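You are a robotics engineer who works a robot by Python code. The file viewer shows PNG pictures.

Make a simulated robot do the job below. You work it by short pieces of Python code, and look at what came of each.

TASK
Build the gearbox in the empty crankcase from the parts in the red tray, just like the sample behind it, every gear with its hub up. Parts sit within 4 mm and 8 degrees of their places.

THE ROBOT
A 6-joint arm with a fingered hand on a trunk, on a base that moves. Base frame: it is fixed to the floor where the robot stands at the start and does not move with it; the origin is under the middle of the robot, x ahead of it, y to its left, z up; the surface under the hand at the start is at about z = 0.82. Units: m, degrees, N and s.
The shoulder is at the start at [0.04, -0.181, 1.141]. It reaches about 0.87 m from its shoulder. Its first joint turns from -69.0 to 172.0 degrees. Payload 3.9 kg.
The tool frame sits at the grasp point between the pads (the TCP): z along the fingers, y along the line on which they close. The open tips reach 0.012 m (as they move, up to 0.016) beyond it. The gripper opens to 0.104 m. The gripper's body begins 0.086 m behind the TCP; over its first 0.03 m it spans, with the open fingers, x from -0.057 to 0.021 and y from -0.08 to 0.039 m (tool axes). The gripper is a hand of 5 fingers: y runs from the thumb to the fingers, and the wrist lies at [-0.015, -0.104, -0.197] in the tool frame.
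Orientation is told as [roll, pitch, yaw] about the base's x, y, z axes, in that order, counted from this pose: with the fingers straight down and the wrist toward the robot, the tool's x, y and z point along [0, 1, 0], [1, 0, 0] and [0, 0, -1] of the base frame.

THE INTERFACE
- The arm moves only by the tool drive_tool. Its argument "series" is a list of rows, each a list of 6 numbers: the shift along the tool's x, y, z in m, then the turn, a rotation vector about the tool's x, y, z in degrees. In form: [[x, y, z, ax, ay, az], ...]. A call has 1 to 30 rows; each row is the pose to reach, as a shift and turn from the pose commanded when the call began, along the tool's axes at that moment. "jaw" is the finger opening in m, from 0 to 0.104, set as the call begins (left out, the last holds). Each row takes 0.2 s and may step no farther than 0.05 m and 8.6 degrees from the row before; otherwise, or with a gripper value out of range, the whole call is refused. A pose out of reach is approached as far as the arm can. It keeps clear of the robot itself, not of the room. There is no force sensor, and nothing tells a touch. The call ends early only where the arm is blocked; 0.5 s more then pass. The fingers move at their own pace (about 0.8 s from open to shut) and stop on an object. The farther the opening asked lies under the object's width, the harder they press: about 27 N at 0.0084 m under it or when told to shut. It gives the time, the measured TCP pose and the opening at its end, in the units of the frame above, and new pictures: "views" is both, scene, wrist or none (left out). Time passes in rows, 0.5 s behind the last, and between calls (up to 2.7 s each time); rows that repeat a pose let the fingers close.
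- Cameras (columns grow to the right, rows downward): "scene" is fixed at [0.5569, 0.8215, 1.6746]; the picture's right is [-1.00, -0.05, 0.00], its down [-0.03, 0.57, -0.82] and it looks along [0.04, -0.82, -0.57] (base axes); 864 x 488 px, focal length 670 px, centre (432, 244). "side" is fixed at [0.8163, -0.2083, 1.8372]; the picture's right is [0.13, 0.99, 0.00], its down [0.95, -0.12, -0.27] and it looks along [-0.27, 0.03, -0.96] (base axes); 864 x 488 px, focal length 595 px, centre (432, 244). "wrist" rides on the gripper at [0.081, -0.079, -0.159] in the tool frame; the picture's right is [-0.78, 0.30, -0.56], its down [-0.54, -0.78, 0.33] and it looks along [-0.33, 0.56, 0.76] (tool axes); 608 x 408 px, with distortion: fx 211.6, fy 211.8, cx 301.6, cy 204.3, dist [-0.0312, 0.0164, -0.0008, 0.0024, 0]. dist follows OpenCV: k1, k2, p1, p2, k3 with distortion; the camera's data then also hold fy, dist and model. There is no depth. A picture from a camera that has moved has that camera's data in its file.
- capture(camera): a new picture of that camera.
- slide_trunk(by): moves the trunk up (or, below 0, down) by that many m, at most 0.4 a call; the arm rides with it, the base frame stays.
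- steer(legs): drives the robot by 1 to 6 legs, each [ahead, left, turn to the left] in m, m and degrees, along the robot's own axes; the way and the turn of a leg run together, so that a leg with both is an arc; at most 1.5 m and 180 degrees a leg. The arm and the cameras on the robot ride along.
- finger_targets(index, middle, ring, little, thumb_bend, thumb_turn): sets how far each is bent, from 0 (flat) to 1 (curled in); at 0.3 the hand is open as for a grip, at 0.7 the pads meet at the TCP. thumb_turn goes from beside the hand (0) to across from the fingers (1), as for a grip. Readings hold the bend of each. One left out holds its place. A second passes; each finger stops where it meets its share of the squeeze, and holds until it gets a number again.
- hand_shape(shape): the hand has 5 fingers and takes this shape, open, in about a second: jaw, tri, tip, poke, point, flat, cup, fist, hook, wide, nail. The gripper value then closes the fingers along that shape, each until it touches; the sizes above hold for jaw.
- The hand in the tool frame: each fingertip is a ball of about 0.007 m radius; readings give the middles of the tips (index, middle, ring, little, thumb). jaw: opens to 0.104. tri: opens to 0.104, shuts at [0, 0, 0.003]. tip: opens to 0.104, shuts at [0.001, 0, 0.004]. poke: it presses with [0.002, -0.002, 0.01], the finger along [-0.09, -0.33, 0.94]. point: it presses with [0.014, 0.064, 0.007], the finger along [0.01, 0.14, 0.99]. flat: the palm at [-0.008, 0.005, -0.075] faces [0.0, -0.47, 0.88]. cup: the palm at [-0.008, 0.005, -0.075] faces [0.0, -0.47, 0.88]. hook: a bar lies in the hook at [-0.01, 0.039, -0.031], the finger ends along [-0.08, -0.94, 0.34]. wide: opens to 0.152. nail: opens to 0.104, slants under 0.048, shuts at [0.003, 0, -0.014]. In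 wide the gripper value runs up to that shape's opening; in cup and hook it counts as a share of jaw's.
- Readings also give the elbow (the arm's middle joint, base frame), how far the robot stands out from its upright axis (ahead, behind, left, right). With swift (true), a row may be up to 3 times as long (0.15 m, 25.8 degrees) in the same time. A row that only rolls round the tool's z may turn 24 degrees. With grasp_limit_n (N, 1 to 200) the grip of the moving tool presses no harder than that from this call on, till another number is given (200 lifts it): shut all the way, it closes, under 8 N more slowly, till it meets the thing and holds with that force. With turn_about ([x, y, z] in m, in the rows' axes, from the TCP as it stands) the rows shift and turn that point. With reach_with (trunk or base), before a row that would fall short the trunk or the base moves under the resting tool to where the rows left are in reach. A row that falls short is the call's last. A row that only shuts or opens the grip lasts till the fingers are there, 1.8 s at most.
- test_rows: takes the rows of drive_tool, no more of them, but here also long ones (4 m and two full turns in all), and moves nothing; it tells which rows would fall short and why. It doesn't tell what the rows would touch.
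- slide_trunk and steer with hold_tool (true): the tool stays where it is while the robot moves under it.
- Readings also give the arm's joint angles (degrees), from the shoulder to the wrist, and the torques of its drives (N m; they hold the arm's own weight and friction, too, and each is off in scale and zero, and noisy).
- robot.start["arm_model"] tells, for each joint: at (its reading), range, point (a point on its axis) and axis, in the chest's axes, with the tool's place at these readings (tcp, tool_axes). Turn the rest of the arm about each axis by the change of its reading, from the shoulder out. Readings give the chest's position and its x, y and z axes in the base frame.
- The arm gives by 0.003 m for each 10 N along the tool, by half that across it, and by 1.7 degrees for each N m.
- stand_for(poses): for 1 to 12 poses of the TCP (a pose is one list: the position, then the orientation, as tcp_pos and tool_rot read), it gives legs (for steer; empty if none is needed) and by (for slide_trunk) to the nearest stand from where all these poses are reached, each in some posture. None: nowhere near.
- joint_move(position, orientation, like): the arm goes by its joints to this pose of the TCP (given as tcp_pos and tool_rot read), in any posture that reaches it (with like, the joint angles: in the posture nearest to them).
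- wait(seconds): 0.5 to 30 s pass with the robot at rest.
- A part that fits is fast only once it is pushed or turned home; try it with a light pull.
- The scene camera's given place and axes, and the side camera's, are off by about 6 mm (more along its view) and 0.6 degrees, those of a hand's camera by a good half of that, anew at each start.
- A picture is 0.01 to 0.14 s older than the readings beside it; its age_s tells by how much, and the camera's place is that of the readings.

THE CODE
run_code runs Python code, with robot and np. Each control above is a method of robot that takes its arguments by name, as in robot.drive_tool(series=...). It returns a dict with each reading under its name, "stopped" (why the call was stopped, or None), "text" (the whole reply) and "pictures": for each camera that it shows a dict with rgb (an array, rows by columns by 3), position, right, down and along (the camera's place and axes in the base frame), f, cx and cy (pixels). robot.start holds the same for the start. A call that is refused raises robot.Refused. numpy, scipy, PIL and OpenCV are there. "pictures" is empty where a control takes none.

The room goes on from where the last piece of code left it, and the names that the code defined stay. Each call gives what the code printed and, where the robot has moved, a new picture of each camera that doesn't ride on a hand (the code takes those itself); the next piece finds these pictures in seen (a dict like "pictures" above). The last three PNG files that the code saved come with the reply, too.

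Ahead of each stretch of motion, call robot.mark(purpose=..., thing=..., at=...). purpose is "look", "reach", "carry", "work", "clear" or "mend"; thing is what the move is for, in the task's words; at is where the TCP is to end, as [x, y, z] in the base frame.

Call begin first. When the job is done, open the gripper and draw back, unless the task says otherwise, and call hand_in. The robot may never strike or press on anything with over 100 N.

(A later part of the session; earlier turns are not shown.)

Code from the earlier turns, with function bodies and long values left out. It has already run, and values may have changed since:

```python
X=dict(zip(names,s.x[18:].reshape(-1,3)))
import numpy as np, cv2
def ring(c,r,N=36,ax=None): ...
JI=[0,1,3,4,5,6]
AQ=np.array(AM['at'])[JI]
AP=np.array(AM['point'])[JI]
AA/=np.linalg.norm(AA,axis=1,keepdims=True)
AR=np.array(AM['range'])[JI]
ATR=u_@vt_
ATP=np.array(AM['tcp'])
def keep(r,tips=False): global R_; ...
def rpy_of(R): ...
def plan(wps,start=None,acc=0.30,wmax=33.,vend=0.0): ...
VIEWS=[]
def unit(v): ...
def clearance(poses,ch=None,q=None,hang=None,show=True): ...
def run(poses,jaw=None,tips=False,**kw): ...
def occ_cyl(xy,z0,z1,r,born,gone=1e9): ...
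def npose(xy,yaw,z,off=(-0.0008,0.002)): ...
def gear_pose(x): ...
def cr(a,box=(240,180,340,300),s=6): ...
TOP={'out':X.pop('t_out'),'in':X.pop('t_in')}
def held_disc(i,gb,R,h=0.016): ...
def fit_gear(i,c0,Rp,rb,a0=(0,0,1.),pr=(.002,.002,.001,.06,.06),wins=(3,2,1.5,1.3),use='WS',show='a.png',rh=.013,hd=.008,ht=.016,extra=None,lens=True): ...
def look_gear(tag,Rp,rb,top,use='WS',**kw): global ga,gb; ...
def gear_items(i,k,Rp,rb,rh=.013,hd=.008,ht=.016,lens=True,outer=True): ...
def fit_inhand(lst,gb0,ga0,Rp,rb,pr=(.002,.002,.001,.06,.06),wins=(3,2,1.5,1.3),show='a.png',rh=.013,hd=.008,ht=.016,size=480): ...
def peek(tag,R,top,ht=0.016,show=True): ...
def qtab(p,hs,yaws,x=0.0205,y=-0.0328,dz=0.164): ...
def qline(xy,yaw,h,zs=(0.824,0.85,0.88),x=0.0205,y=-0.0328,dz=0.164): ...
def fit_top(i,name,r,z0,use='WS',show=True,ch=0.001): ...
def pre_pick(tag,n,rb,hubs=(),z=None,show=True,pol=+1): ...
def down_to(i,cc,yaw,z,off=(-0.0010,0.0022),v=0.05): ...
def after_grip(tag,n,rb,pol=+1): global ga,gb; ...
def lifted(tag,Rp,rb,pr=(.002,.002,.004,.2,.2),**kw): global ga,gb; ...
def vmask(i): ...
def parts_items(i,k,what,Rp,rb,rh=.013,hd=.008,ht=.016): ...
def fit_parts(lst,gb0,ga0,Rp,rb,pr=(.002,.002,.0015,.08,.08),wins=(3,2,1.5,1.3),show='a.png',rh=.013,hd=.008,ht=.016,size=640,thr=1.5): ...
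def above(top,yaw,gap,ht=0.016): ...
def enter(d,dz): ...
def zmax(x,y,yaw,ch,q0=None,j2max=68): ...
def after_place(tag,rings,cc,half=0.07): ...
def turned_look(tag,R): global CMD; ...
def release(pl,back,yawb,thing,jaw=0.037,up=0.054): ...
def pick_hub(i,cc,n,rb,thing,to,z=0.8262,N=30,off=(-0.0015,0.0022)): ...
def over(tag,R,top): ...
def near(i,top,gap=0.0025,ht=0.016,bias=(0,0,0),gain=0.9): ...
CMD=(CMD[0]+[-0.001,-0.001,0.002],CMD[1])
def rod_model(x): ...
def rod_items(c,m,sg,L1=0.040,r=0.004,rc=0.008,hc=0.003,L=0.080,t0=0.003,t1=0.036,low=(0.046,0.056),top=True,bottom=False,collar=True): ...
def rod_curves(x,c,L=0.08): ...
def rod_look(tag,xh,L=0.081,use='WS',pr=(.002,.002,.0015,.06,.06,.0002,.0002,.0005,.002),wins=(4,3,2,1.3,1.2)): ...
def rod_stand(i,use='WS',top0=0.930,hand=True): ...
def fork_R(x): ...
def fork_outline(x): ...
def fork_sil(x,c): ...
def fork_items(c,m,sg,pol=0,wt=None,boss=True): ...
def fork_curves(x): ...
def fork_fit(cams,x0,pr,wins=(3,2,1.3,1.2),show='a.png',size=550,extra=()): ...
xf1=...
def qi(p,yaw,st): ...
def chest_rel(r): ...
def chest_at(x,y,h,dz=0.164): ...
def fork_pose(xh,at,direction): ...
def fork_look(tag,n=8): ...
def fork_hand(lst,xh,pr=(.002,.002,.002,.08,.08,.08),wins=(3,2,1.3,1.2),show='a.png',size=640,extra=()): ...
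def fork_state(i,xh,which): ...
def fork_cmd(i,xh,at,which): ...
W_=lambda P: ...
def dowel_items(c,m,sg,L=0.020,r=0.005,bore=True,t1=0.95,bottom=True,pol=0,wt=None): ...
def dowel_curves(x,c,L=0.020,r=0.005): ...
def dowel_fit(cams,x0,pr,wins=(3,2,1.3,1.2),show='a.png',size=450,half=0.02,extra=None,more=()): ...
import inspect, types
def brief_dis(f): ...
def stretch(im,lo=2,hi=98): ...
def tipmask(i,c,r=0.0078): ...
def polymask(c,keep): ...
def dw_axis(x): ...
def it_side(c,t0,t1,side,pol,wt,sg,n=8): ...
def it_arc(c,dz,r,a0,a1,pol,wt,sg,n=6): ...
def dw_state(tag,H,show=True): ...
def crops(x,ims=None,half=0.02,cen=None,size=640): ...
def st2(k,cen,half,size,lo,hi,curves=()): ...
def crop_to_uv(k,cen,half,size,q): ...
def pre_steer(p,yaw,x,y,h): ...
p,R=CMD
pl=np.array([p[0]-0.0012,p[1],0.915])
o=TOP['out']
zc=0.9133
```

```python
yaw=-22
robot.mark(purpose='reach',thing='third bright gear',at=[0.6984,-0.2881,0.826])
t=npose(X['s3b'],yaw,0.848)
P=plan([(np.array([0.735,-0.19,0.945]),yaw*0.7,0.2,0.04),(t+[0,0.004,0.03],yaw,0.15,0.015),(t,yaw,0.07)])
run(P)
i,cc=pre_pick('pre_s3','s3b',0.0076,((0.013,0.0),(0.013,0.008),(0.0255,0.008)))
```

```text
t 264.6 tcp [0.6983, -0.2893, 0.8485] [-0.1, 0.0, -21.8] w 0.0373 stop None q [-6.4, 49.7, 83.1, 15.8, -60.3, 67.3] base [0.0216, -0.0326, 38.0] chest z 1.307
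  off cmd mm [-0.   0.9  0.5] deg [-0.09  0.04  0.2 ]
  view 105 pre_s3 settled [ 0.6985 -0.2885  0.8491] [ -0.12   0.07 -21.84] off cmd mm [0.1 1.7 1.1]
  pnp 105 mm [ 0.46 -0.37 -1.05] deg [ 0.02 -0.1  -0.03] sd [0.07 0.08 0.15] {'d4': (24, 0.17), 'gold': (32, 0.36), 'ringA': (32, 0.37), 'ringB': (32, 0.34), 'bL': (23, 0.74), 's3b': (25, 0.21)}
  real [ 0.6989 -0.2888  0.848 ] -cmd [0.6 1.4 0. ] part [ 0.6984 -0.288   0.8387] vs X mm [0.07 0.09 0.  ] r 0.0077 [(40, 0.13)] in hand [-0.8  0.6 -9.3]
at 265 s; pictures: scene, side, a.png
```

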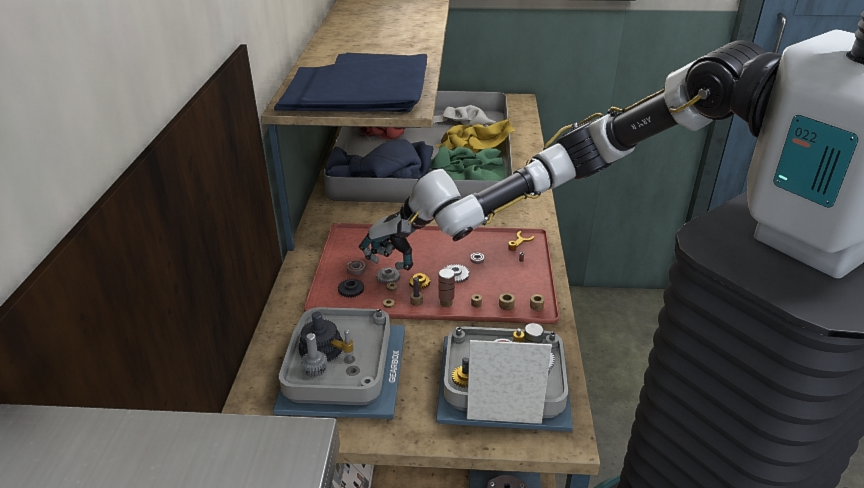

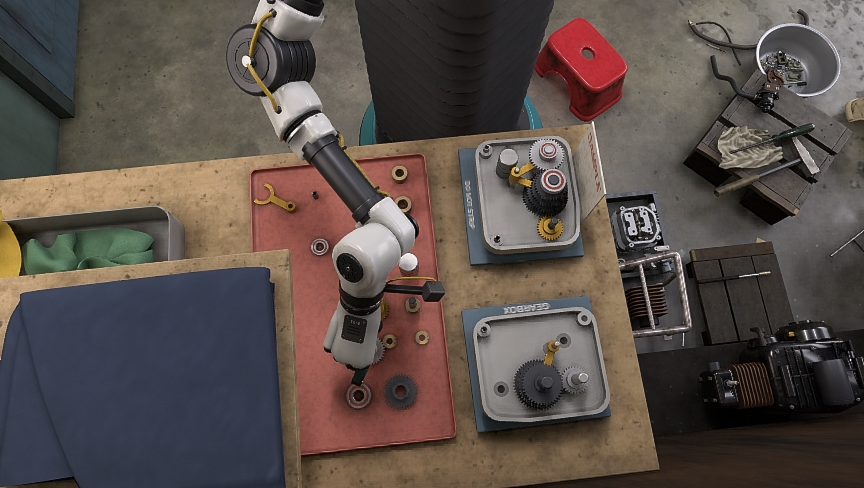

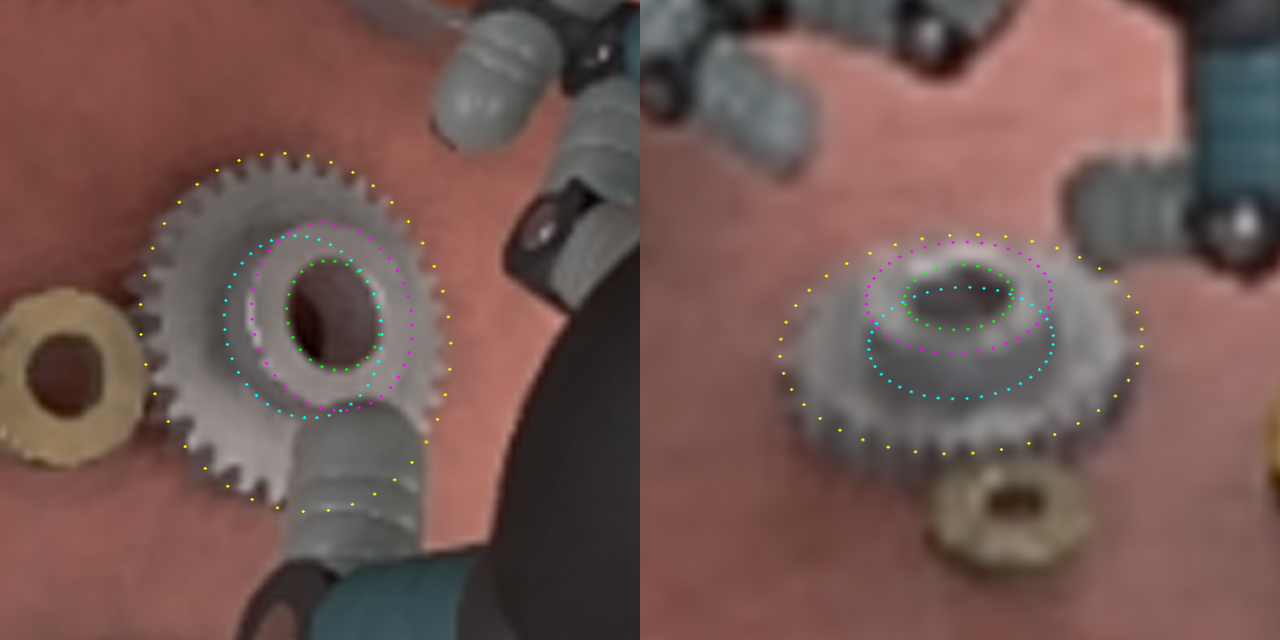

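```python
i=pick_hub(i,cc,'s3b',0.0076,'third bright gear',[0.7911,0.0282,0.915])
lift_i=i
```

```text
t 265.9 tcp [0.6984, -0.2909, 0.827] [-0.1, 0.0, -21.8] w 0.0373 stop None q [-4.3, 46.3, 78.4, 13.3, -57.4, 65.2] base [0.0216, -0.0326, 38.0] chest z 1.307
  off cmd mm [-0.   1.   0.8] deg [-0.09  0.04  0.2 ]
t 267.8 tcp [0.6999, -0.2919, 0.8283] [-0.1, -0.1, -21.8] w 0.0192 stop None q [-4.3, 46.5, 78.5, 13.4, -57.4, 65.2] base [0.0216, -0.0326, 38.0] chest z 1.307
bend [0.72, 0.99, 1.0, 1.0, 0.5, 1.0] tips [[0.0048, 0.0161, -0.0125], [-0.0087, -0.0032, -0.0559], [-0.024, -0.007, -0.0632], [-0.0358, -0.0088, -0.069], [0.0021, -0.0204, -0.0137]]
  view 106 grip_s3b settled [ 0.6991 -0.291   0.8278] [ -0.19   0.05 -21.88] off cmd mm [0.7 0.9 1.6]
  real [ 0.6997 -0.2911  0.8264] -cmd [1.3 0.8 0.2] moved [1.4 1.  0. ] [(34, 0.18)] in hand [-1.5  3.7 12.3] tips z [0.8389 0.8401] radial [0.0176 0.019 ] torq [7.69, 12.64, -0.54, 3.8, -0.97, 0.3, 0.03]
t 269.3 tcp [0.6994, -0.2924, 0.8491] [-0.1, -0.1, -21.8] w 0.0183 stop None q [-6.8, 50.1, 82.9, 16.1, -59.9, 67.4] base [0.0216, -0.0326, 38.0] chest z 1.307
bend [0.73, 1.0, 1.0, 1.0, 0.5, 1.0] tips [[0.0058, 0.016, -0.0131], [-0.0082, -0.0023, -0.0586], [-0.0253, -0.0039, -0.0669], [-0.0368, -0.0053, -0.0712], [0.0023, -0.0189, -0.0135]]
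  off cmd mm [ 1.  -0.5  0.9] deg [-0.13 -0.06  0.2 ]
  view 107 lift_s3b settled [ 0.7001 -0.2922  0.8485] [ -0.12  -0.13 -21.82] off cmd mm [ 1.7 -0.2  0.3]
  real [ 0.6994 -0.2922  0.8478] torq [8.65, 14.37, -0.52, 4.16, -1.37, 0.48, 0.03]
at 269 s; pictures: scene, side, a.png, b.png
```

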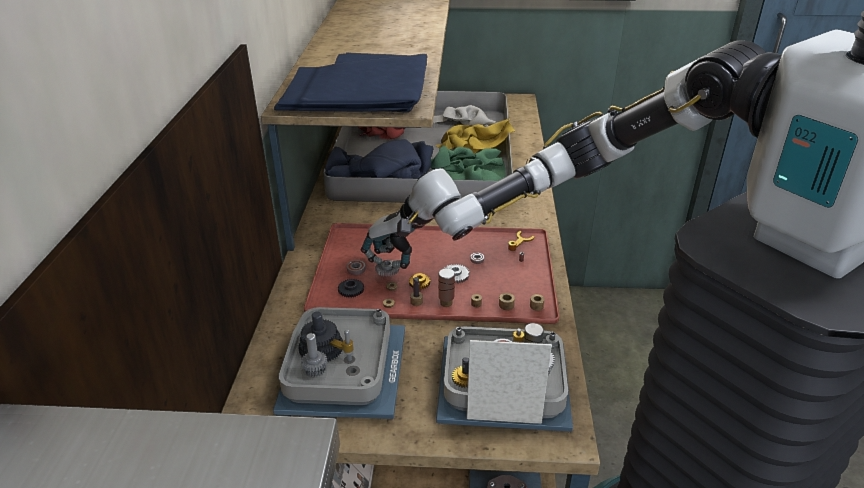

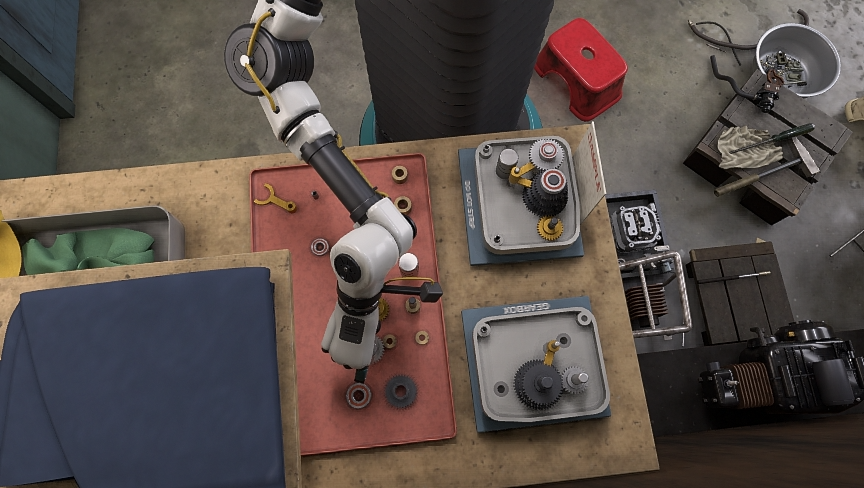

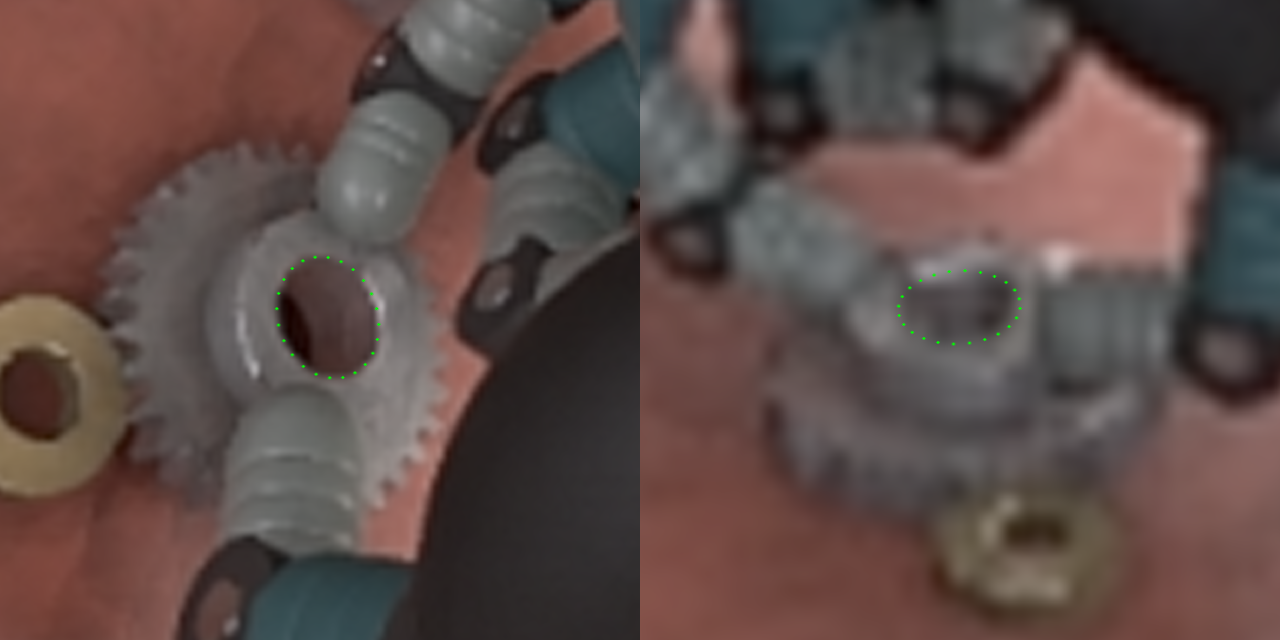

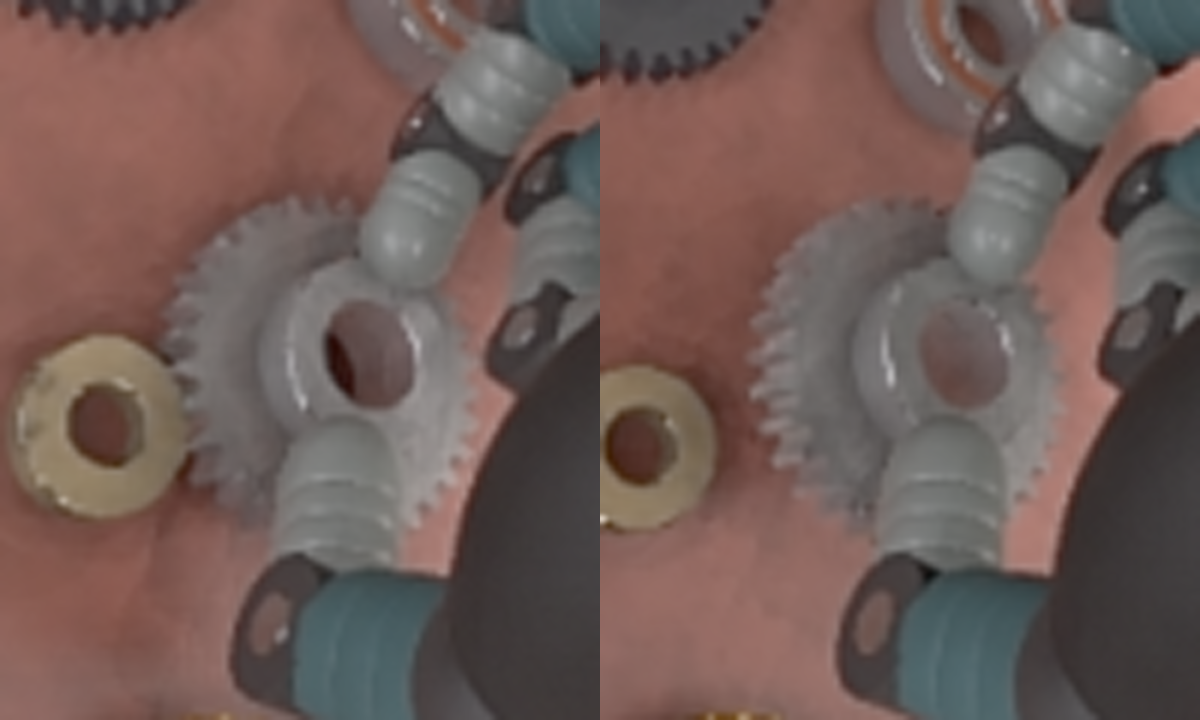

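```python
gb,ga=fit_parts([(i,'W','bof'),(i,'S','bo')],np.array([-0.002,0.0042,0.011]),np.array([0,0,1.0]),0.024,0.0076)
t,Rt_=above(TOP['in'],22,0.008); print(t,rpy_of(Rt_))
P=plan([(np.array([0.705,-0.275,0.90]),-20,0.1,0.025),(np.array([0.75,-0.10,0.98]),0,0.2,0.04),(t+[-0.004,-0.008,0.022],Rt_,0.15,0.012),(t,Rt_,0.05)],acc=0.2)
clearance(P+[(t-[0,0,0.042],Rt_)],hang=(0.0,0.027))
for pp,RR in P: print(np.round(pp,3))
```

```text
in hand mm [-1.71  4.24 12.08] tilt [ 0.23 -4.16] dR [ 0.12 -0.17  0.2 ] sd [0.26 0.27 0.48] [1.   0.89] [(10, 0.29), (20, 0.66), (8, 0.22), (28, 0.5), (8, 0.3), (28, 0.36), (21, 0.42)]
[0.7946 0.0241 0.9538] [-4.1536 -0.233  22.0084]
rows 17 err 0.0 qmin [ -7.  17.  48.   5. -79.   5.] qmax [ 46.  54.  90.  21. -58.  67.] qend [ 46.  17.  48.   5. -58.   5.] near {}
[ 0.699 -0.29   0.854]
[ 0.701 -0.286  0.866]
[ 0.703 -0.28   0.884]
[ 0.708 -0.264  0.904]
[ 0.715 -0.235  0.918]
[ 0.724 -0.201  0.934]
[ 0.733 -0.167  0.95 ]
[ 0.742 -0.132  0.965]
[ 0.751 -0.099  0.976]
[ 0.761 -0.069  0.979]
[ 0.77  -0.042  0.978]
[ 0.78  -0.015  0.977]
[0.787 0.007 0.976]
[0.792 0.019 0.968]
[0.794 0.022 0.959]
[0.795 0.024 0.954]
at 269 s; pictures: a.png
```

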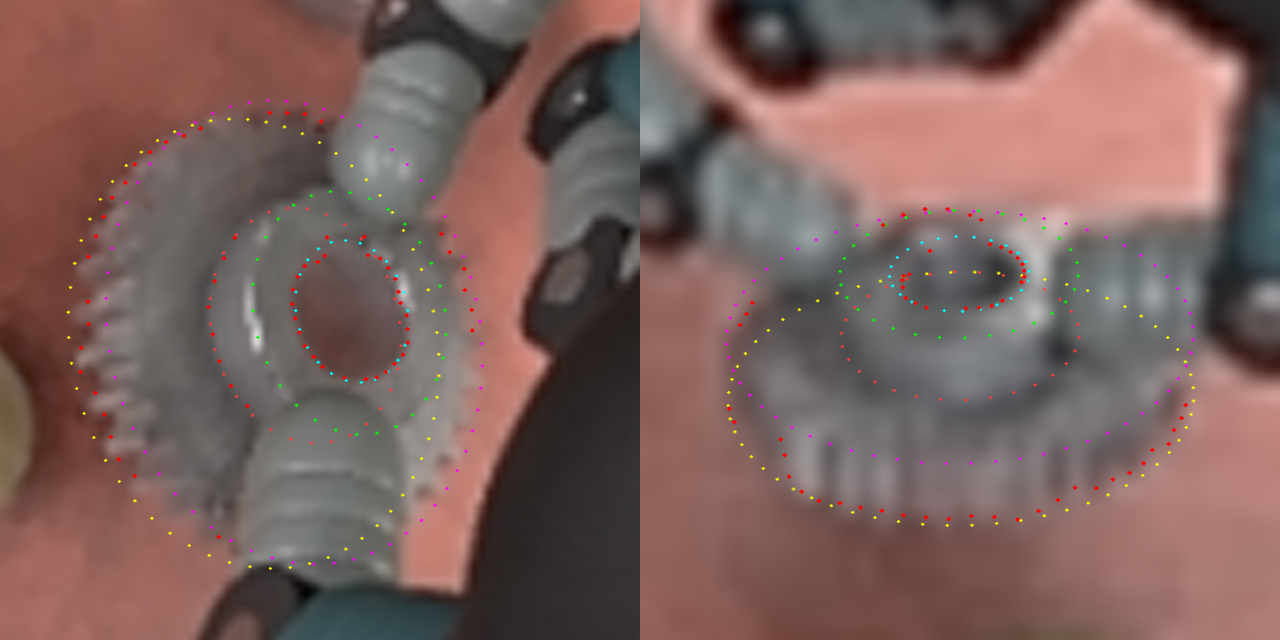

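```python
t,Rt_=above(TOP['in'],22,0.009)
P=plan([(np.array([0.705,-0.275,0.90]),-20,0.1,0.025),(np.array([0.75,-0.10,0.976]),0,0.2,0.04),(t+[-0.004,-0.008,0.02],Rt_,0.15,0.012),(t,Rt_,0.05)],acc=0.2)
run(P,tips=True)
i=over('over_s3',0.0255,TOP['in'])
gb,ga=fit_parts([(i,'W','bhf'),(i,'S','bho')],gb,ga,0.024,0.0076)
```

```text
t 273.5 tcp [0.7936, 0.0254, 0.9557] [-4.3, -0.4, 21.9] w 0.0173 stop None q [45.1, 18.1, 57.5, 5.0, -66.4, 5.8] base [0.0216, -0.0326, 38.0] chest z 1.3088
bend [0.72, 1.0, 1.0, 1.0, 0.5, 1.0] tips [[0.0039, 0.017, -0.013], [-0.0082, -0.0023, -0.0586], [-0.0253, -0.0039, -0.0669], [-0.0368, -0.0053, -0.0712], [0.0023, -0.0189, -0.0135]]
  off cmd mm [-1.   1.3  0.9] deg [-0.07 -0.21 -0.11]
  view 108 over_s3 settled [0.7936 0.025  0.9555] [-4.27 -0.31 21.73] off cmd mm [-1.   0.9  0.7]
  real [0.7937 0.0246 0.955 ] -cmd mm [-1.   0.5  0.2] bottom-top mm [-0.94  0.52  9.19] axis [-0.2  0.1] torq [20.56, 5.45, -0.56, 8.19, -1.07, 0.91, 0.1]
  in hand mm [-0.39  3.67 11.31] tilt [3.81 0.18] dR [ 0.   -0.24  0.51] sd [0.13 0.17 0.26] [1.28 1.06] [(6, 0.48), (8, 0.49), (30, 0.54), (11, 0.38), (25, 0.4), (7, 0.77), (32, 0.19)]
at 274 s; pictures: scene, side, b.png, a.png
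```

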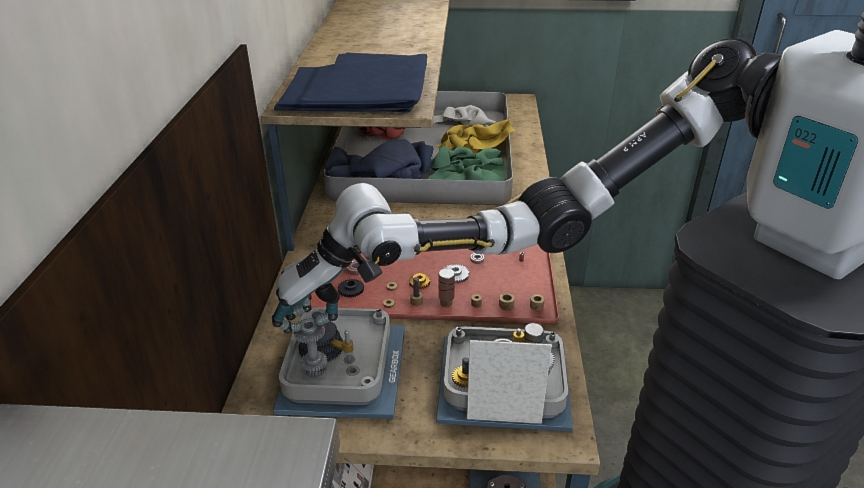

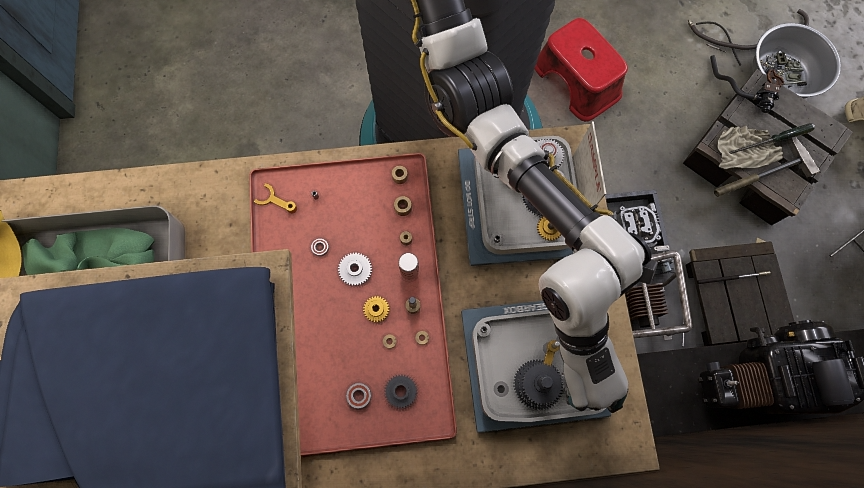

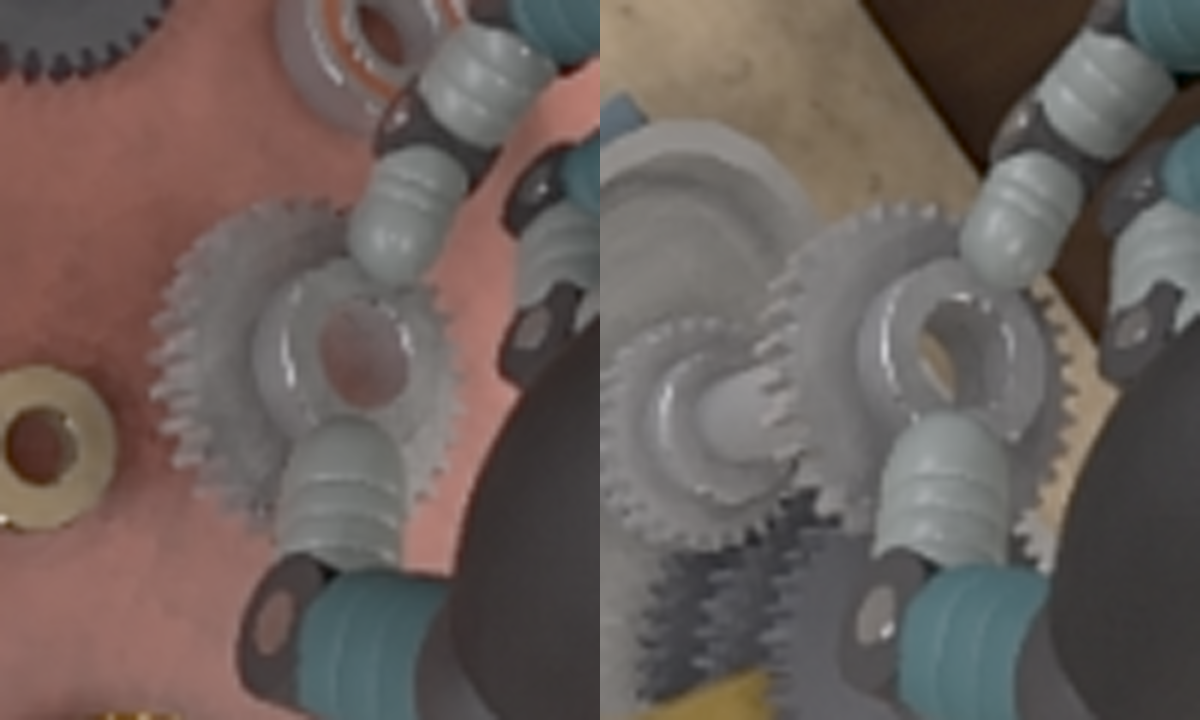

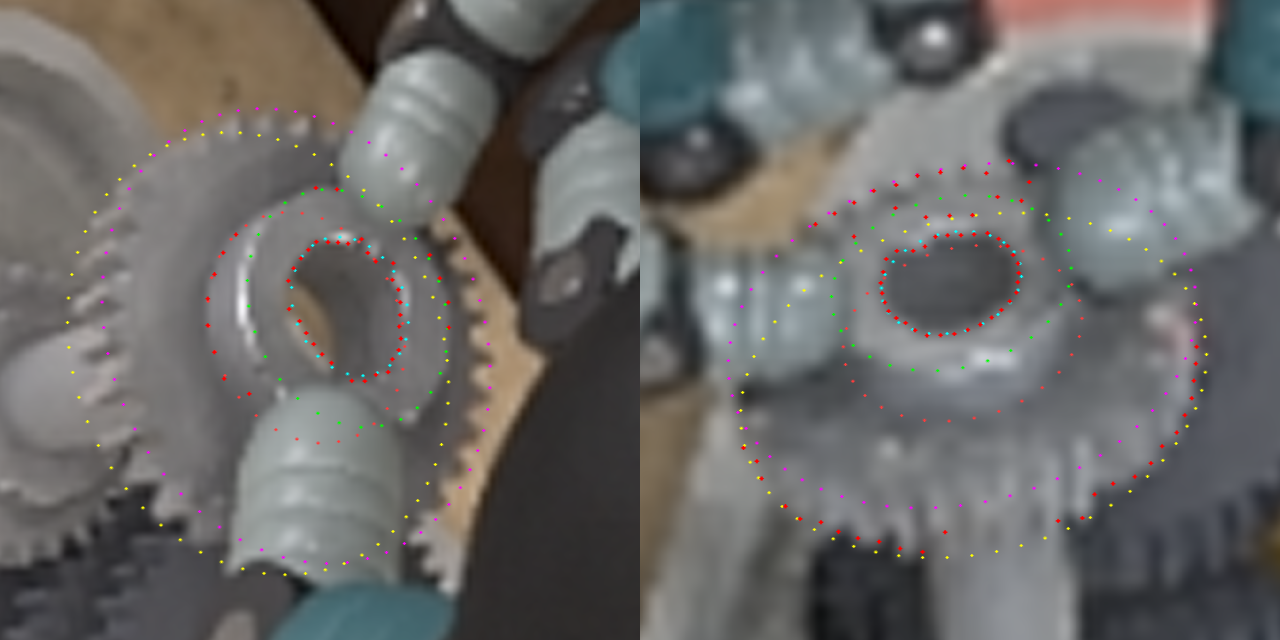

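```python
brief_dis(parts_items)
g0=gb.copy()
for lst in ([(i,'W','bhfo'),(i,'S','bho')],[(i,'W','blhfo'),(i,'S','bho')],[(i,'W','bhfo'),(i,'S','bh')],[(i,'W','bhfo')]):
    r_=fit_parts(lst,g0,np.array([0,0,1.0]),0.024,0.0076,show=None if lst!=[(i,'W','bhfo'),(i,'S','bho')] else 'a.png')
```

```text
## parts_items (i, k, what, Rp, rb, rh=0.013, hd=0.008, ht=0.016)
make_cell make_cell make_cell make_cell make_cell make_cell make_cell VIEWS i [] =>v, k; 'W' compare_opbool(==) pop_jump_if_false vcam + NULL i C1 jump_forward fcam + NULL v, k C2 =>c; fingermask + NULL i, c 0.9 C3 =>m; inhand + NULL c, i C2 =>c, k; 'W' compare_opbool(==) pop_jump_if_false blur + NULL c 1.7 C2 jump_forward blur + NULL c 0.7 C2 =>cb, k; 'W' compare_opbool(==) pop_jump_if_false 1 jump_forward 1.2 =>sg; blist:0 =>it; <code object <lambda> at 0x7f7574584fa0, file "cod make_function =>G; k 'W' compare_opbool(==) pop_jump_if_false 5 jump_forward 7 =>j; 'o' what contains_op pop_jump_if_false it .append cb, m G Rp hd j btuple:4 <code object <lambda> at 0x7f75747d58a0, file "cod make_function set_function_attribute 0 None 0.8 sg * btuple:6 C1 ; it .append cb, m G Rp ht j btuple:4 <code object <lambda> at 0x7f75747d59b0, file "cod make_function set_function_attribute 0 None 0.8 sg * btuple:6 C1 ; 'h' what contains_op pop_jump_if_false it .append c, m G rh btuple:2 <code object <lambda> at 0x7f75747d5790, file "cod make_function set_function_attribute 0 None 0.4 sg * btuple:6 C1 ; 'H' what contains_op pop_jump_if_false it .append c, m G rh btuple:2 <code object <lambda> at 0x7f75747d5ac0, file "cod make_function set_function_attribute 0 None 0.6 sg * btuple:6 C1 ; 'f' what contains_op pop_jump_if_false it .append c, m G hd rh btuple:3 <code object <lambda> at 0x7f75747d5bd0, file "cod make_function set_function_attribute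 0 None 0.5 sg * btuple:6 C1 ; 's' what contains_op pop_jump_if_false it .append c, m G hd rh btuple:3 <code object <lambda> at 0x7f7574736e50, file "cod make_function set_function_attribute 0 None 0.4 sg * btuple:6 C1 ; 'l' what contains_op pop_jump_if_false it .append c, m G rb btuple:2 <code object <lambda> at 0x7f75747d5ce0, file "cod make_function set_function_attribute 0 None 0.3 sg * btuple:6 C1 ; it .append c, m G ht rb btuple:3 <code object <lambda> at 0x7f75744105d0, file "cod make_function set_function_attribute 0 None 0.3 sg * btuple:6 C1 ; 'b' what contains_op pop_jump_if_false it .append c, m G rb btuple:2 <code object <lambda> at 0x7f7574410c90, file "cod make_function set_function_attribute 1 None 0.35 sg * btuple:6 C1 ; 'B' what contains_op pop_jump_if_false it .append c, m G rb btuple:2 <code object <lambda> at 0x7f7574410db0, file "cod make_function set_function_attribute 0 None 0.4 sg * btuple:6 C1 ; it return_value
  in hand mm [-0.31  3.7  11.44] tilt [ 3.43 -0.58] dR [ 0.66 -0.21  0.6 ] sd [0.14 0.17 0.26] [0.97 0.87] [(8, 0.34), (20, 0.64), (7, 0.4), (8, 0.44), (29, 0.55), (11, 0.42), (25, 0.38), (7, 0.75), (31, 0.18)]
  in hand mm [-0.28  3.8  11.47] tilt [2.37 1.09] dR [ 0.68 -0.26  0.43] sd [0.13 0.16 0.25] [0.54 0.61] [(9, 0.84), (20, 0.63), (6, 0.18), (8, 0.42), (8, 0.57), (9, 0.12), (29, 0.62), (11, 0.3), (26, 0.41), (6, 0.69), (32, 0.18)]
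  in hand mm [-0.33  3.72 11.48] tilt [ 3.56 -0.74] dR [ 0.71 -0.21  0.  ] sd [0.14 0.18 0.28] [0.98 0.97] [(8, 0.33), (18, 0.49), (7, 0.44), (8, 0.38), (28, 0.57), (6, 0.66), (31, 0.18)]
  in hand mm [-0.52  3.86 11.71] tilt [ 3.05 -1.59] dR [ 0.54 -0.22  0.  ] sd [0.51 0.46 0.95] [1.15 1.03] [(7, 0.23), (18, 0.54), (6, 0.47), (8, 0.4), (28, 0.55)]
at 274 s; pictures: a.png
```

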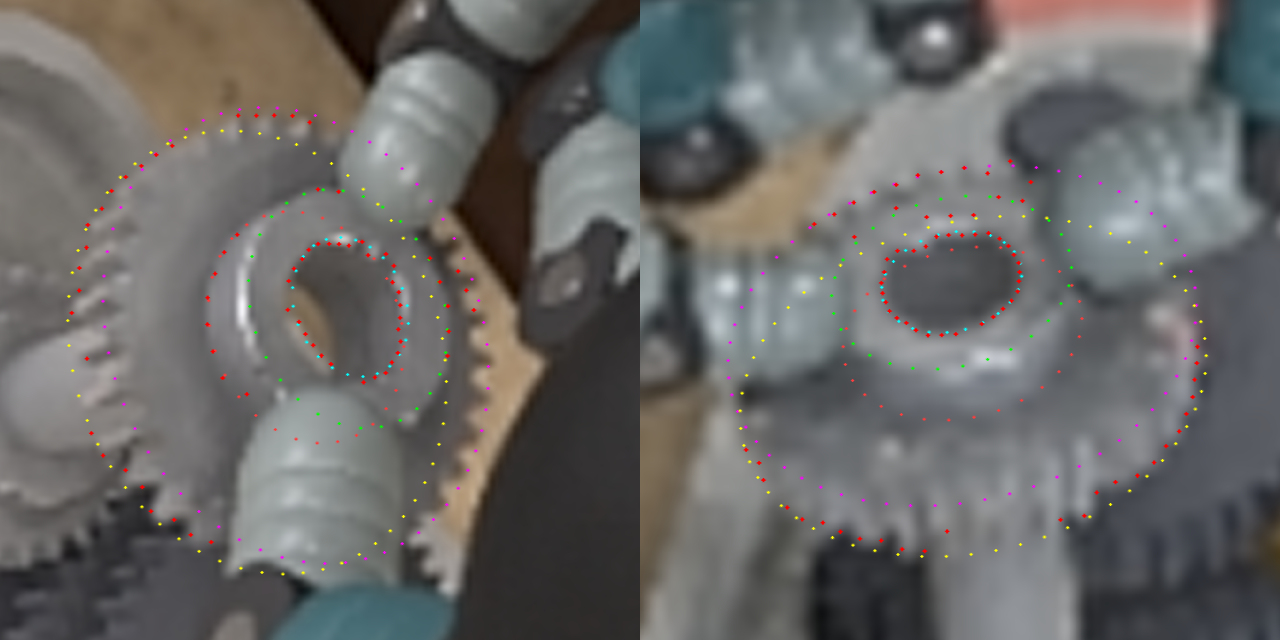

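```python
gb=np.array([-0.0003,0.00375,0.01145]); ga=unit(np.array([np.radians(2.8),np.radians(0.2),1]))
near(i,TOP['in'])
i=peek('near_s3',0.0255,TOP['in'])
```

```text
t 274.4 tcp [0.7938, 0.0238, 0.95] [-0.4, -2.5, 21.8] w 0.0173 stop None q [42.7, 19.5, 59.8, 9.6, -64.1, 6.9] base [0.0217, -0.0326, 38.0] chest z 1.3088
  off cmd mm [-0.4 -0.8  1.6] deg [-0.29 -0.17 -0.13]
  view 109 near_s3 settled [0.7936 0.0266 0.9488] [-0.5  -2.35 21.81] off cmd mm [-0.6  2.   0.4]
  real [0.7933 0.0251 0.9484] -cmd mm [-0.9  0.5  0.1] bottom-top mm [ 0.03 -0.07  2.33] axis [0.1 0.9] torq [19.97, 5.35, -0.56, 8.17, -1.08, 0.88, 0.09]
at 274 s; pictures: scene, side, b.png
```

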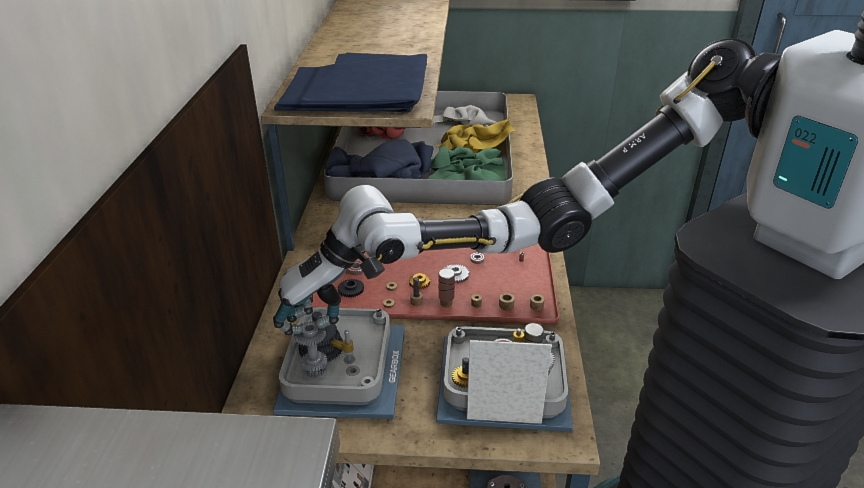

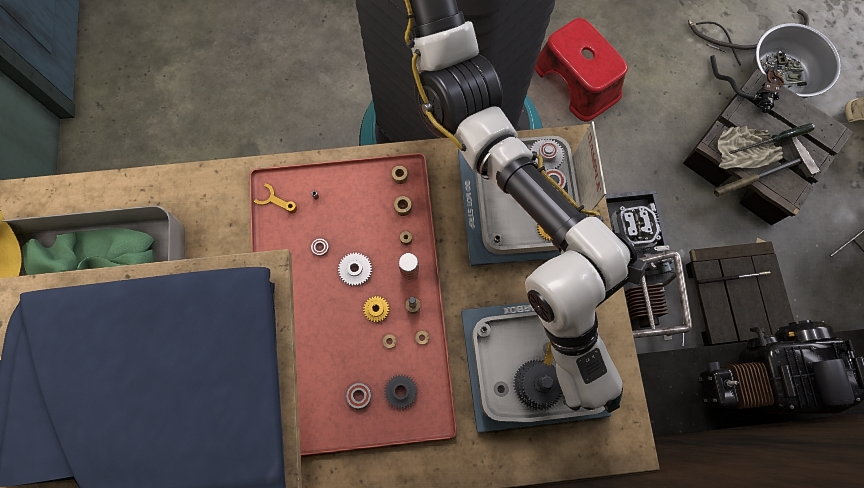

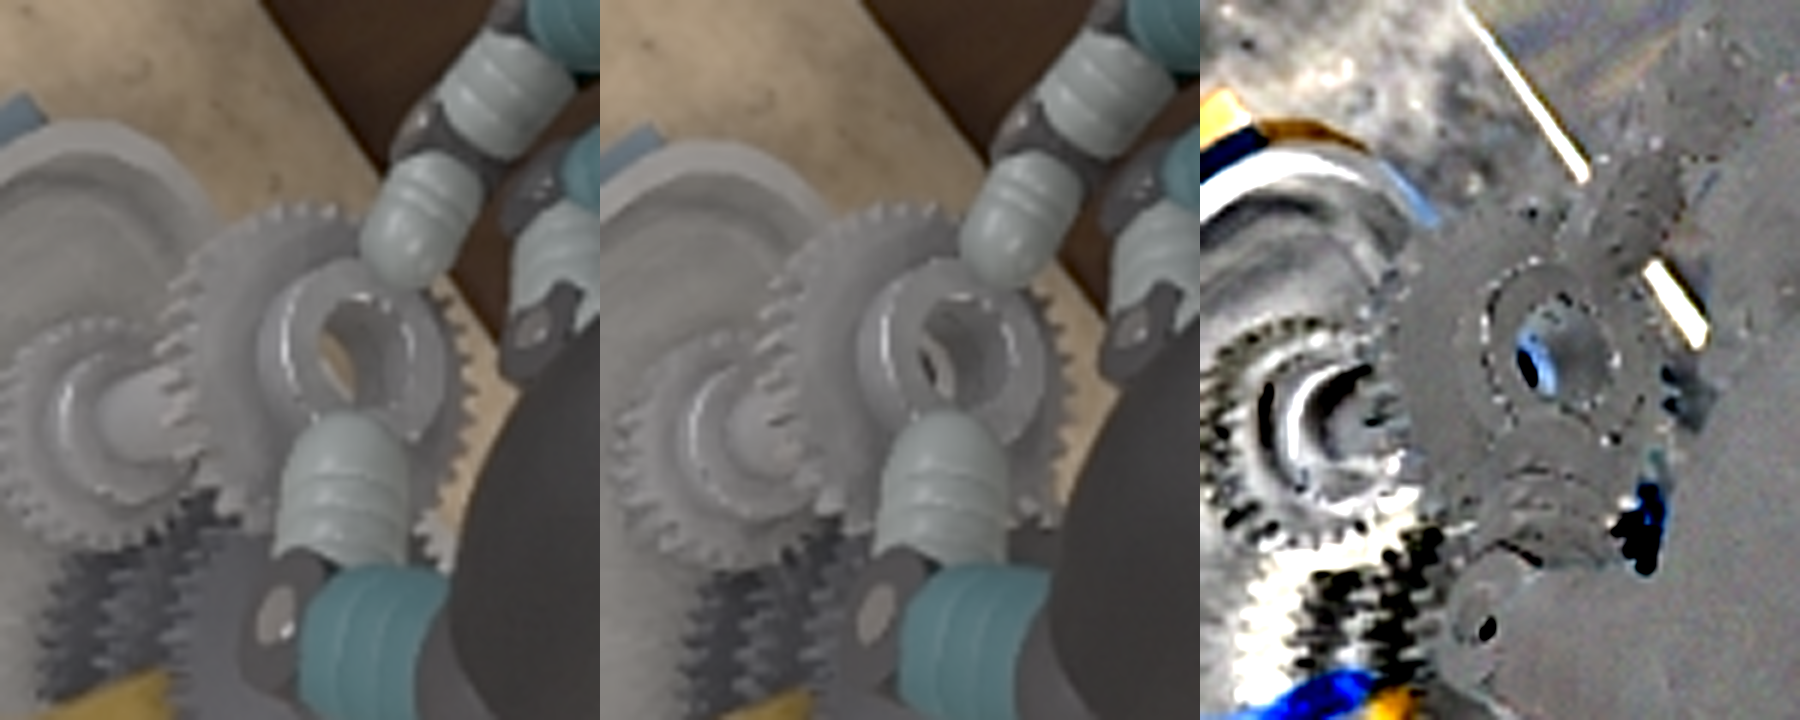

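```python
enter((-0.0003,0.0),0.010)
i=peek('on_s3',0.0255,TOP['in'])
```

```text
t 275.5 tcp [0.7936, 0.0249, 0.9389] [-0.5, -2.3, 21.8] w 0.0173 stop None q [42.7, 19.4, 58.0, 9.6, -62.3, 6.6] base [0.0216, -0.0326, 38.0] chest z 1.3088
  off cmd mm [-0.3  0.3  0.5] deg [-0.46 -0.03 -0.13]
  view 110 on_s3 settled [0.7951 0.0251 0.9375] [-0.47 -2.33 21.78] off cmd mm [ 1.2  0.5 -0.9]
  real [0.7942 0.0246 0.9383] -cmd mm [ 0.3  0.  -0.1] bottom-top mm [ 0.94 -0.51 -7.83] axis [0.1 0.9] torq [20.55, 6.33, -0.49, 7.96, -1.01, 1.05, 0.04]
at 276 s; pictures: scene, side, b.png
```

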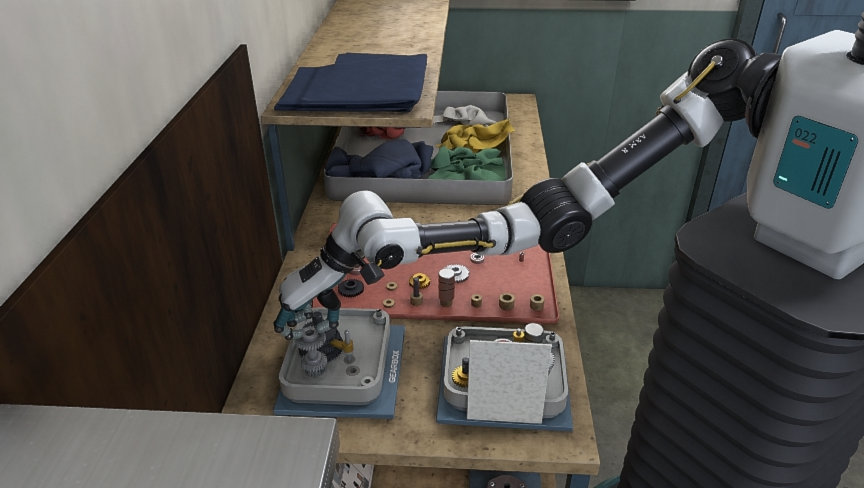

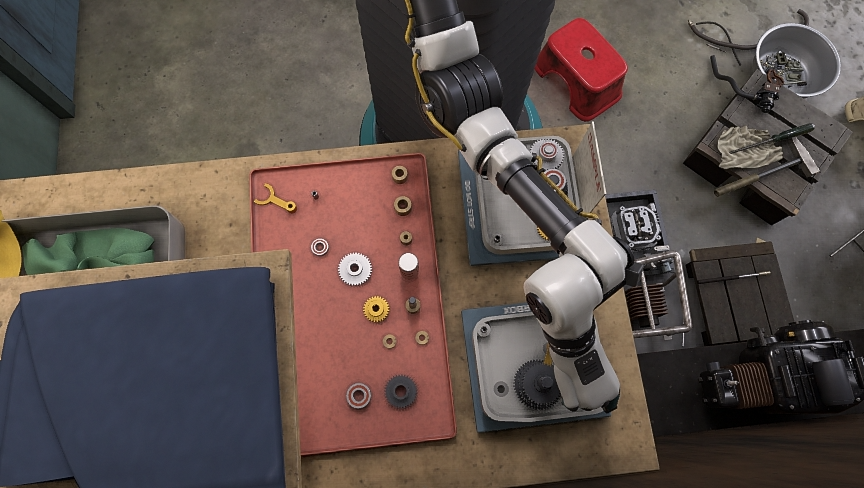

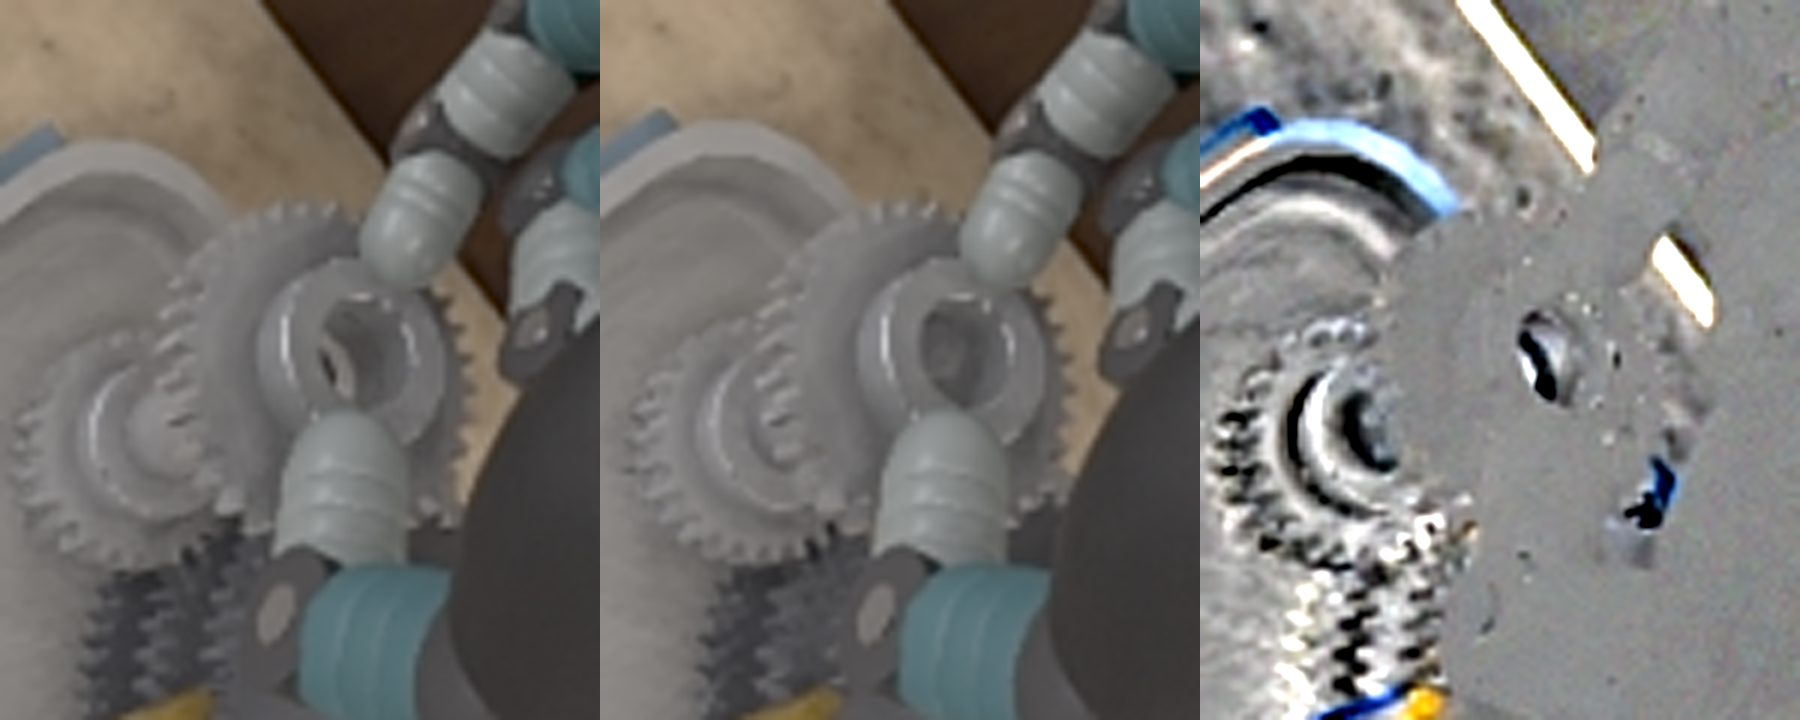

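```python
print(R_['robot x, y, heading'])
fk=xf1[:2] if False else None
del fk
```

```text
[0.0216, -0.0326, 38.0]
at 276 s; pictures: none, as the robot has not moved
```

```python
import gc
cands=[o for o in gc.get_objects() if isinstance(o,types.FunctionType) and o.__name__=='fk']
print(cands)
users=[k for k,f in list(globals().items()) if isinstance(f,types.FunctionType) and 'fk' in f.__code__.co_names]
print(users)
for k in users+['fkb','qof','chest_of']: brief_dis(globals()[k])
print(AQ,AP,AA,AR,ATR,ATP,JI)
```

```text
[]
['ik', 'spheres']
## ik (p, R, chest, q0, it=40)
chest unpack_sequence =>cp, cR; cR .T p, cp - @ =>p, cR; .T R @ =>R; np .array q0 float C2 =>q; range + NULL it C1 get_iter extended_arg for_iter =>k; fk + NULL q C1 unpack_sequence =>tp, tR; =>P, A; np .r_ p, tp - 0.2 Rot .from_matrix R, tR .T @ C1 .as_rotvec C0 * btuple:2 [] =>e; np .linalg .norm e C1 2e-05 compare_opbool(<) pop_jump_if_false ; jump_forward np .vstack np .cross A, tp P - C2 .T 0.2 A .T * blist:2 C1 =>J; np .degrees J .T np .linalg .solve J, J .T @ 1e-05 np .eye 6 C1 * + e C2 @ C1 =>d, d; min + NULL 1 15 np .abs d C1 .max C0 / C2 *= =>d, q; d += =>q; extended_arg jump_backward end_for ; q np .linalg .norm e C1 P cR .T @ cp + btuple:3 return_value
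## spheres (p, R, q, ch)
fk + NULL q C1 unpack_sequence =>tp, tR; =>P, A; P, ch 1 [] .T @ ch 0 [] + =>P, A; ch 1 [] .T @ =>A, P; 4 [] =>W, P; 3 [] A 3 [] W, P 3 [] - A 3 [] @ * + =>W2, P; 2 [] =>E; HS get_iter h swap blist:0 swap get_iter for_iter =>h; np .r_ p, R h None 3 binary_slice @ + h 3 [] btuple:2 [] list_append jump_backward end_for ; swap =>h; np .r_ W 0.055 btuple:2 [] np .r_ W, A 5 [] 0.04 * + 0.042 btuple:2 [] np .r_ W2 0.05 btuple:2 [] np .r_ E 0.065 btuple:2 [] blist:4 + =>S; S (0, 0.25, 0.5, 0.75) get_iter t swap blist:0 swap get_iter for_iter =>t; np .r_ P 3 [] W2, P 3 [] - t * + t 0.3 compare_opbool(<) pop_jump_if_false 0.04 jump_forward 0.032 btuple:2 [] list_append jump_backward end_for ; swap =>t; np .r_ E, P 3 [] + 2 / 0.05 btuple:2 [] blist:1 + (0.5, 0.75) get_iter t swap blist:0 swap get_iter for_iter =>t; np .r_ P 1 [] E, P 1 [] - t * + 0.045 btuple:2 [] list_append jump_backward end_for ; swap =>t; + += =>S; np .array S C1 return_value swap ; swap =>h; reraise swap ; swap =>t; reraise swap ; swap =>t; reraise
## fkb (Q)
len + NULL Q C1 =>n; np .tile np .eye 3 C1 n 1 1 btuple:3 C2 =>R; np .zeros n 3 btuple:2 C1 =>t; blist:0 =>P; blist:0 =>A; range + NULL 6 C1 get_iter for_iter =>i; P .append R AP i [] @ t + C1 ; A .append R AA i [] @ C1 ; np .radians Q None None bslice:2 i btuple:2 [] AQ i [] - C1 None None bslice:2 None None btuple:3 [] =>th; np .eye 3 C1 np .sin th C1 KK i [] * + 1 np .cos th C1 - KK2 i [] * + =>Ri; np .einsum 'nij,nj->ni' R AP i [] Ri AP i [] @ - C3 t + =>t, R; Ri @ =>R; jump_backward end_for ; R ATP @ t + R ATR @ np .stack P 1 C2 np .stack A 1 C2 btuple:4 return_value
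## qof (r)
np .array r 'joint angles' [] C1 JI [] return_value
## chest_of (r)
np .linalg .svd np .array r 'chest axes' [] C1 .T C1 unpack_sequence =>u, _; =>vt; np .array r 'chest position' [] float C2 u, vt @ btuple:2 return_value
[  6.04 145.93 140.67  83.12 -26.68  75.25] [[ 0.0389 -0.1083  0.0013]
 [ 0.0388 -0.178   0.0015]
 [ 0.0394 -0.3626  0.2778]
 [ 0.1284 -0.3313  0.2405]
 [ 0.3156 -0.258   0.164 ]
 [ 0.3535 -0.2581  0.1241]] [[-0.0003 -1.      0.0029]
 [-0.9944  0.     -0.1061]
 [-0.0592  0.83    0.5547]
 [ 0.6984  0.4314 -0.5711]
 [ 0.7011 -0.2516  0.6672]
 [ 0.6887 -0.0034 -0.725 ]] [[ -66.  170.]
 [ -23.  147.]
 [   2.  144.]
 [-164.  164.]
 [-115.  115.]
 [-172.  172.]] [[ 0.0002  0.9935  0.1137]
 [ 1.      0.0004 -0.0045]
 [-0.0045  0.1137 -0.9935]] [ 0.4418 -0.2438 -0.0202] [0, 1, 3, 4, 5, 6]
at 276 s; pictures: none, as the robot has not moved
```

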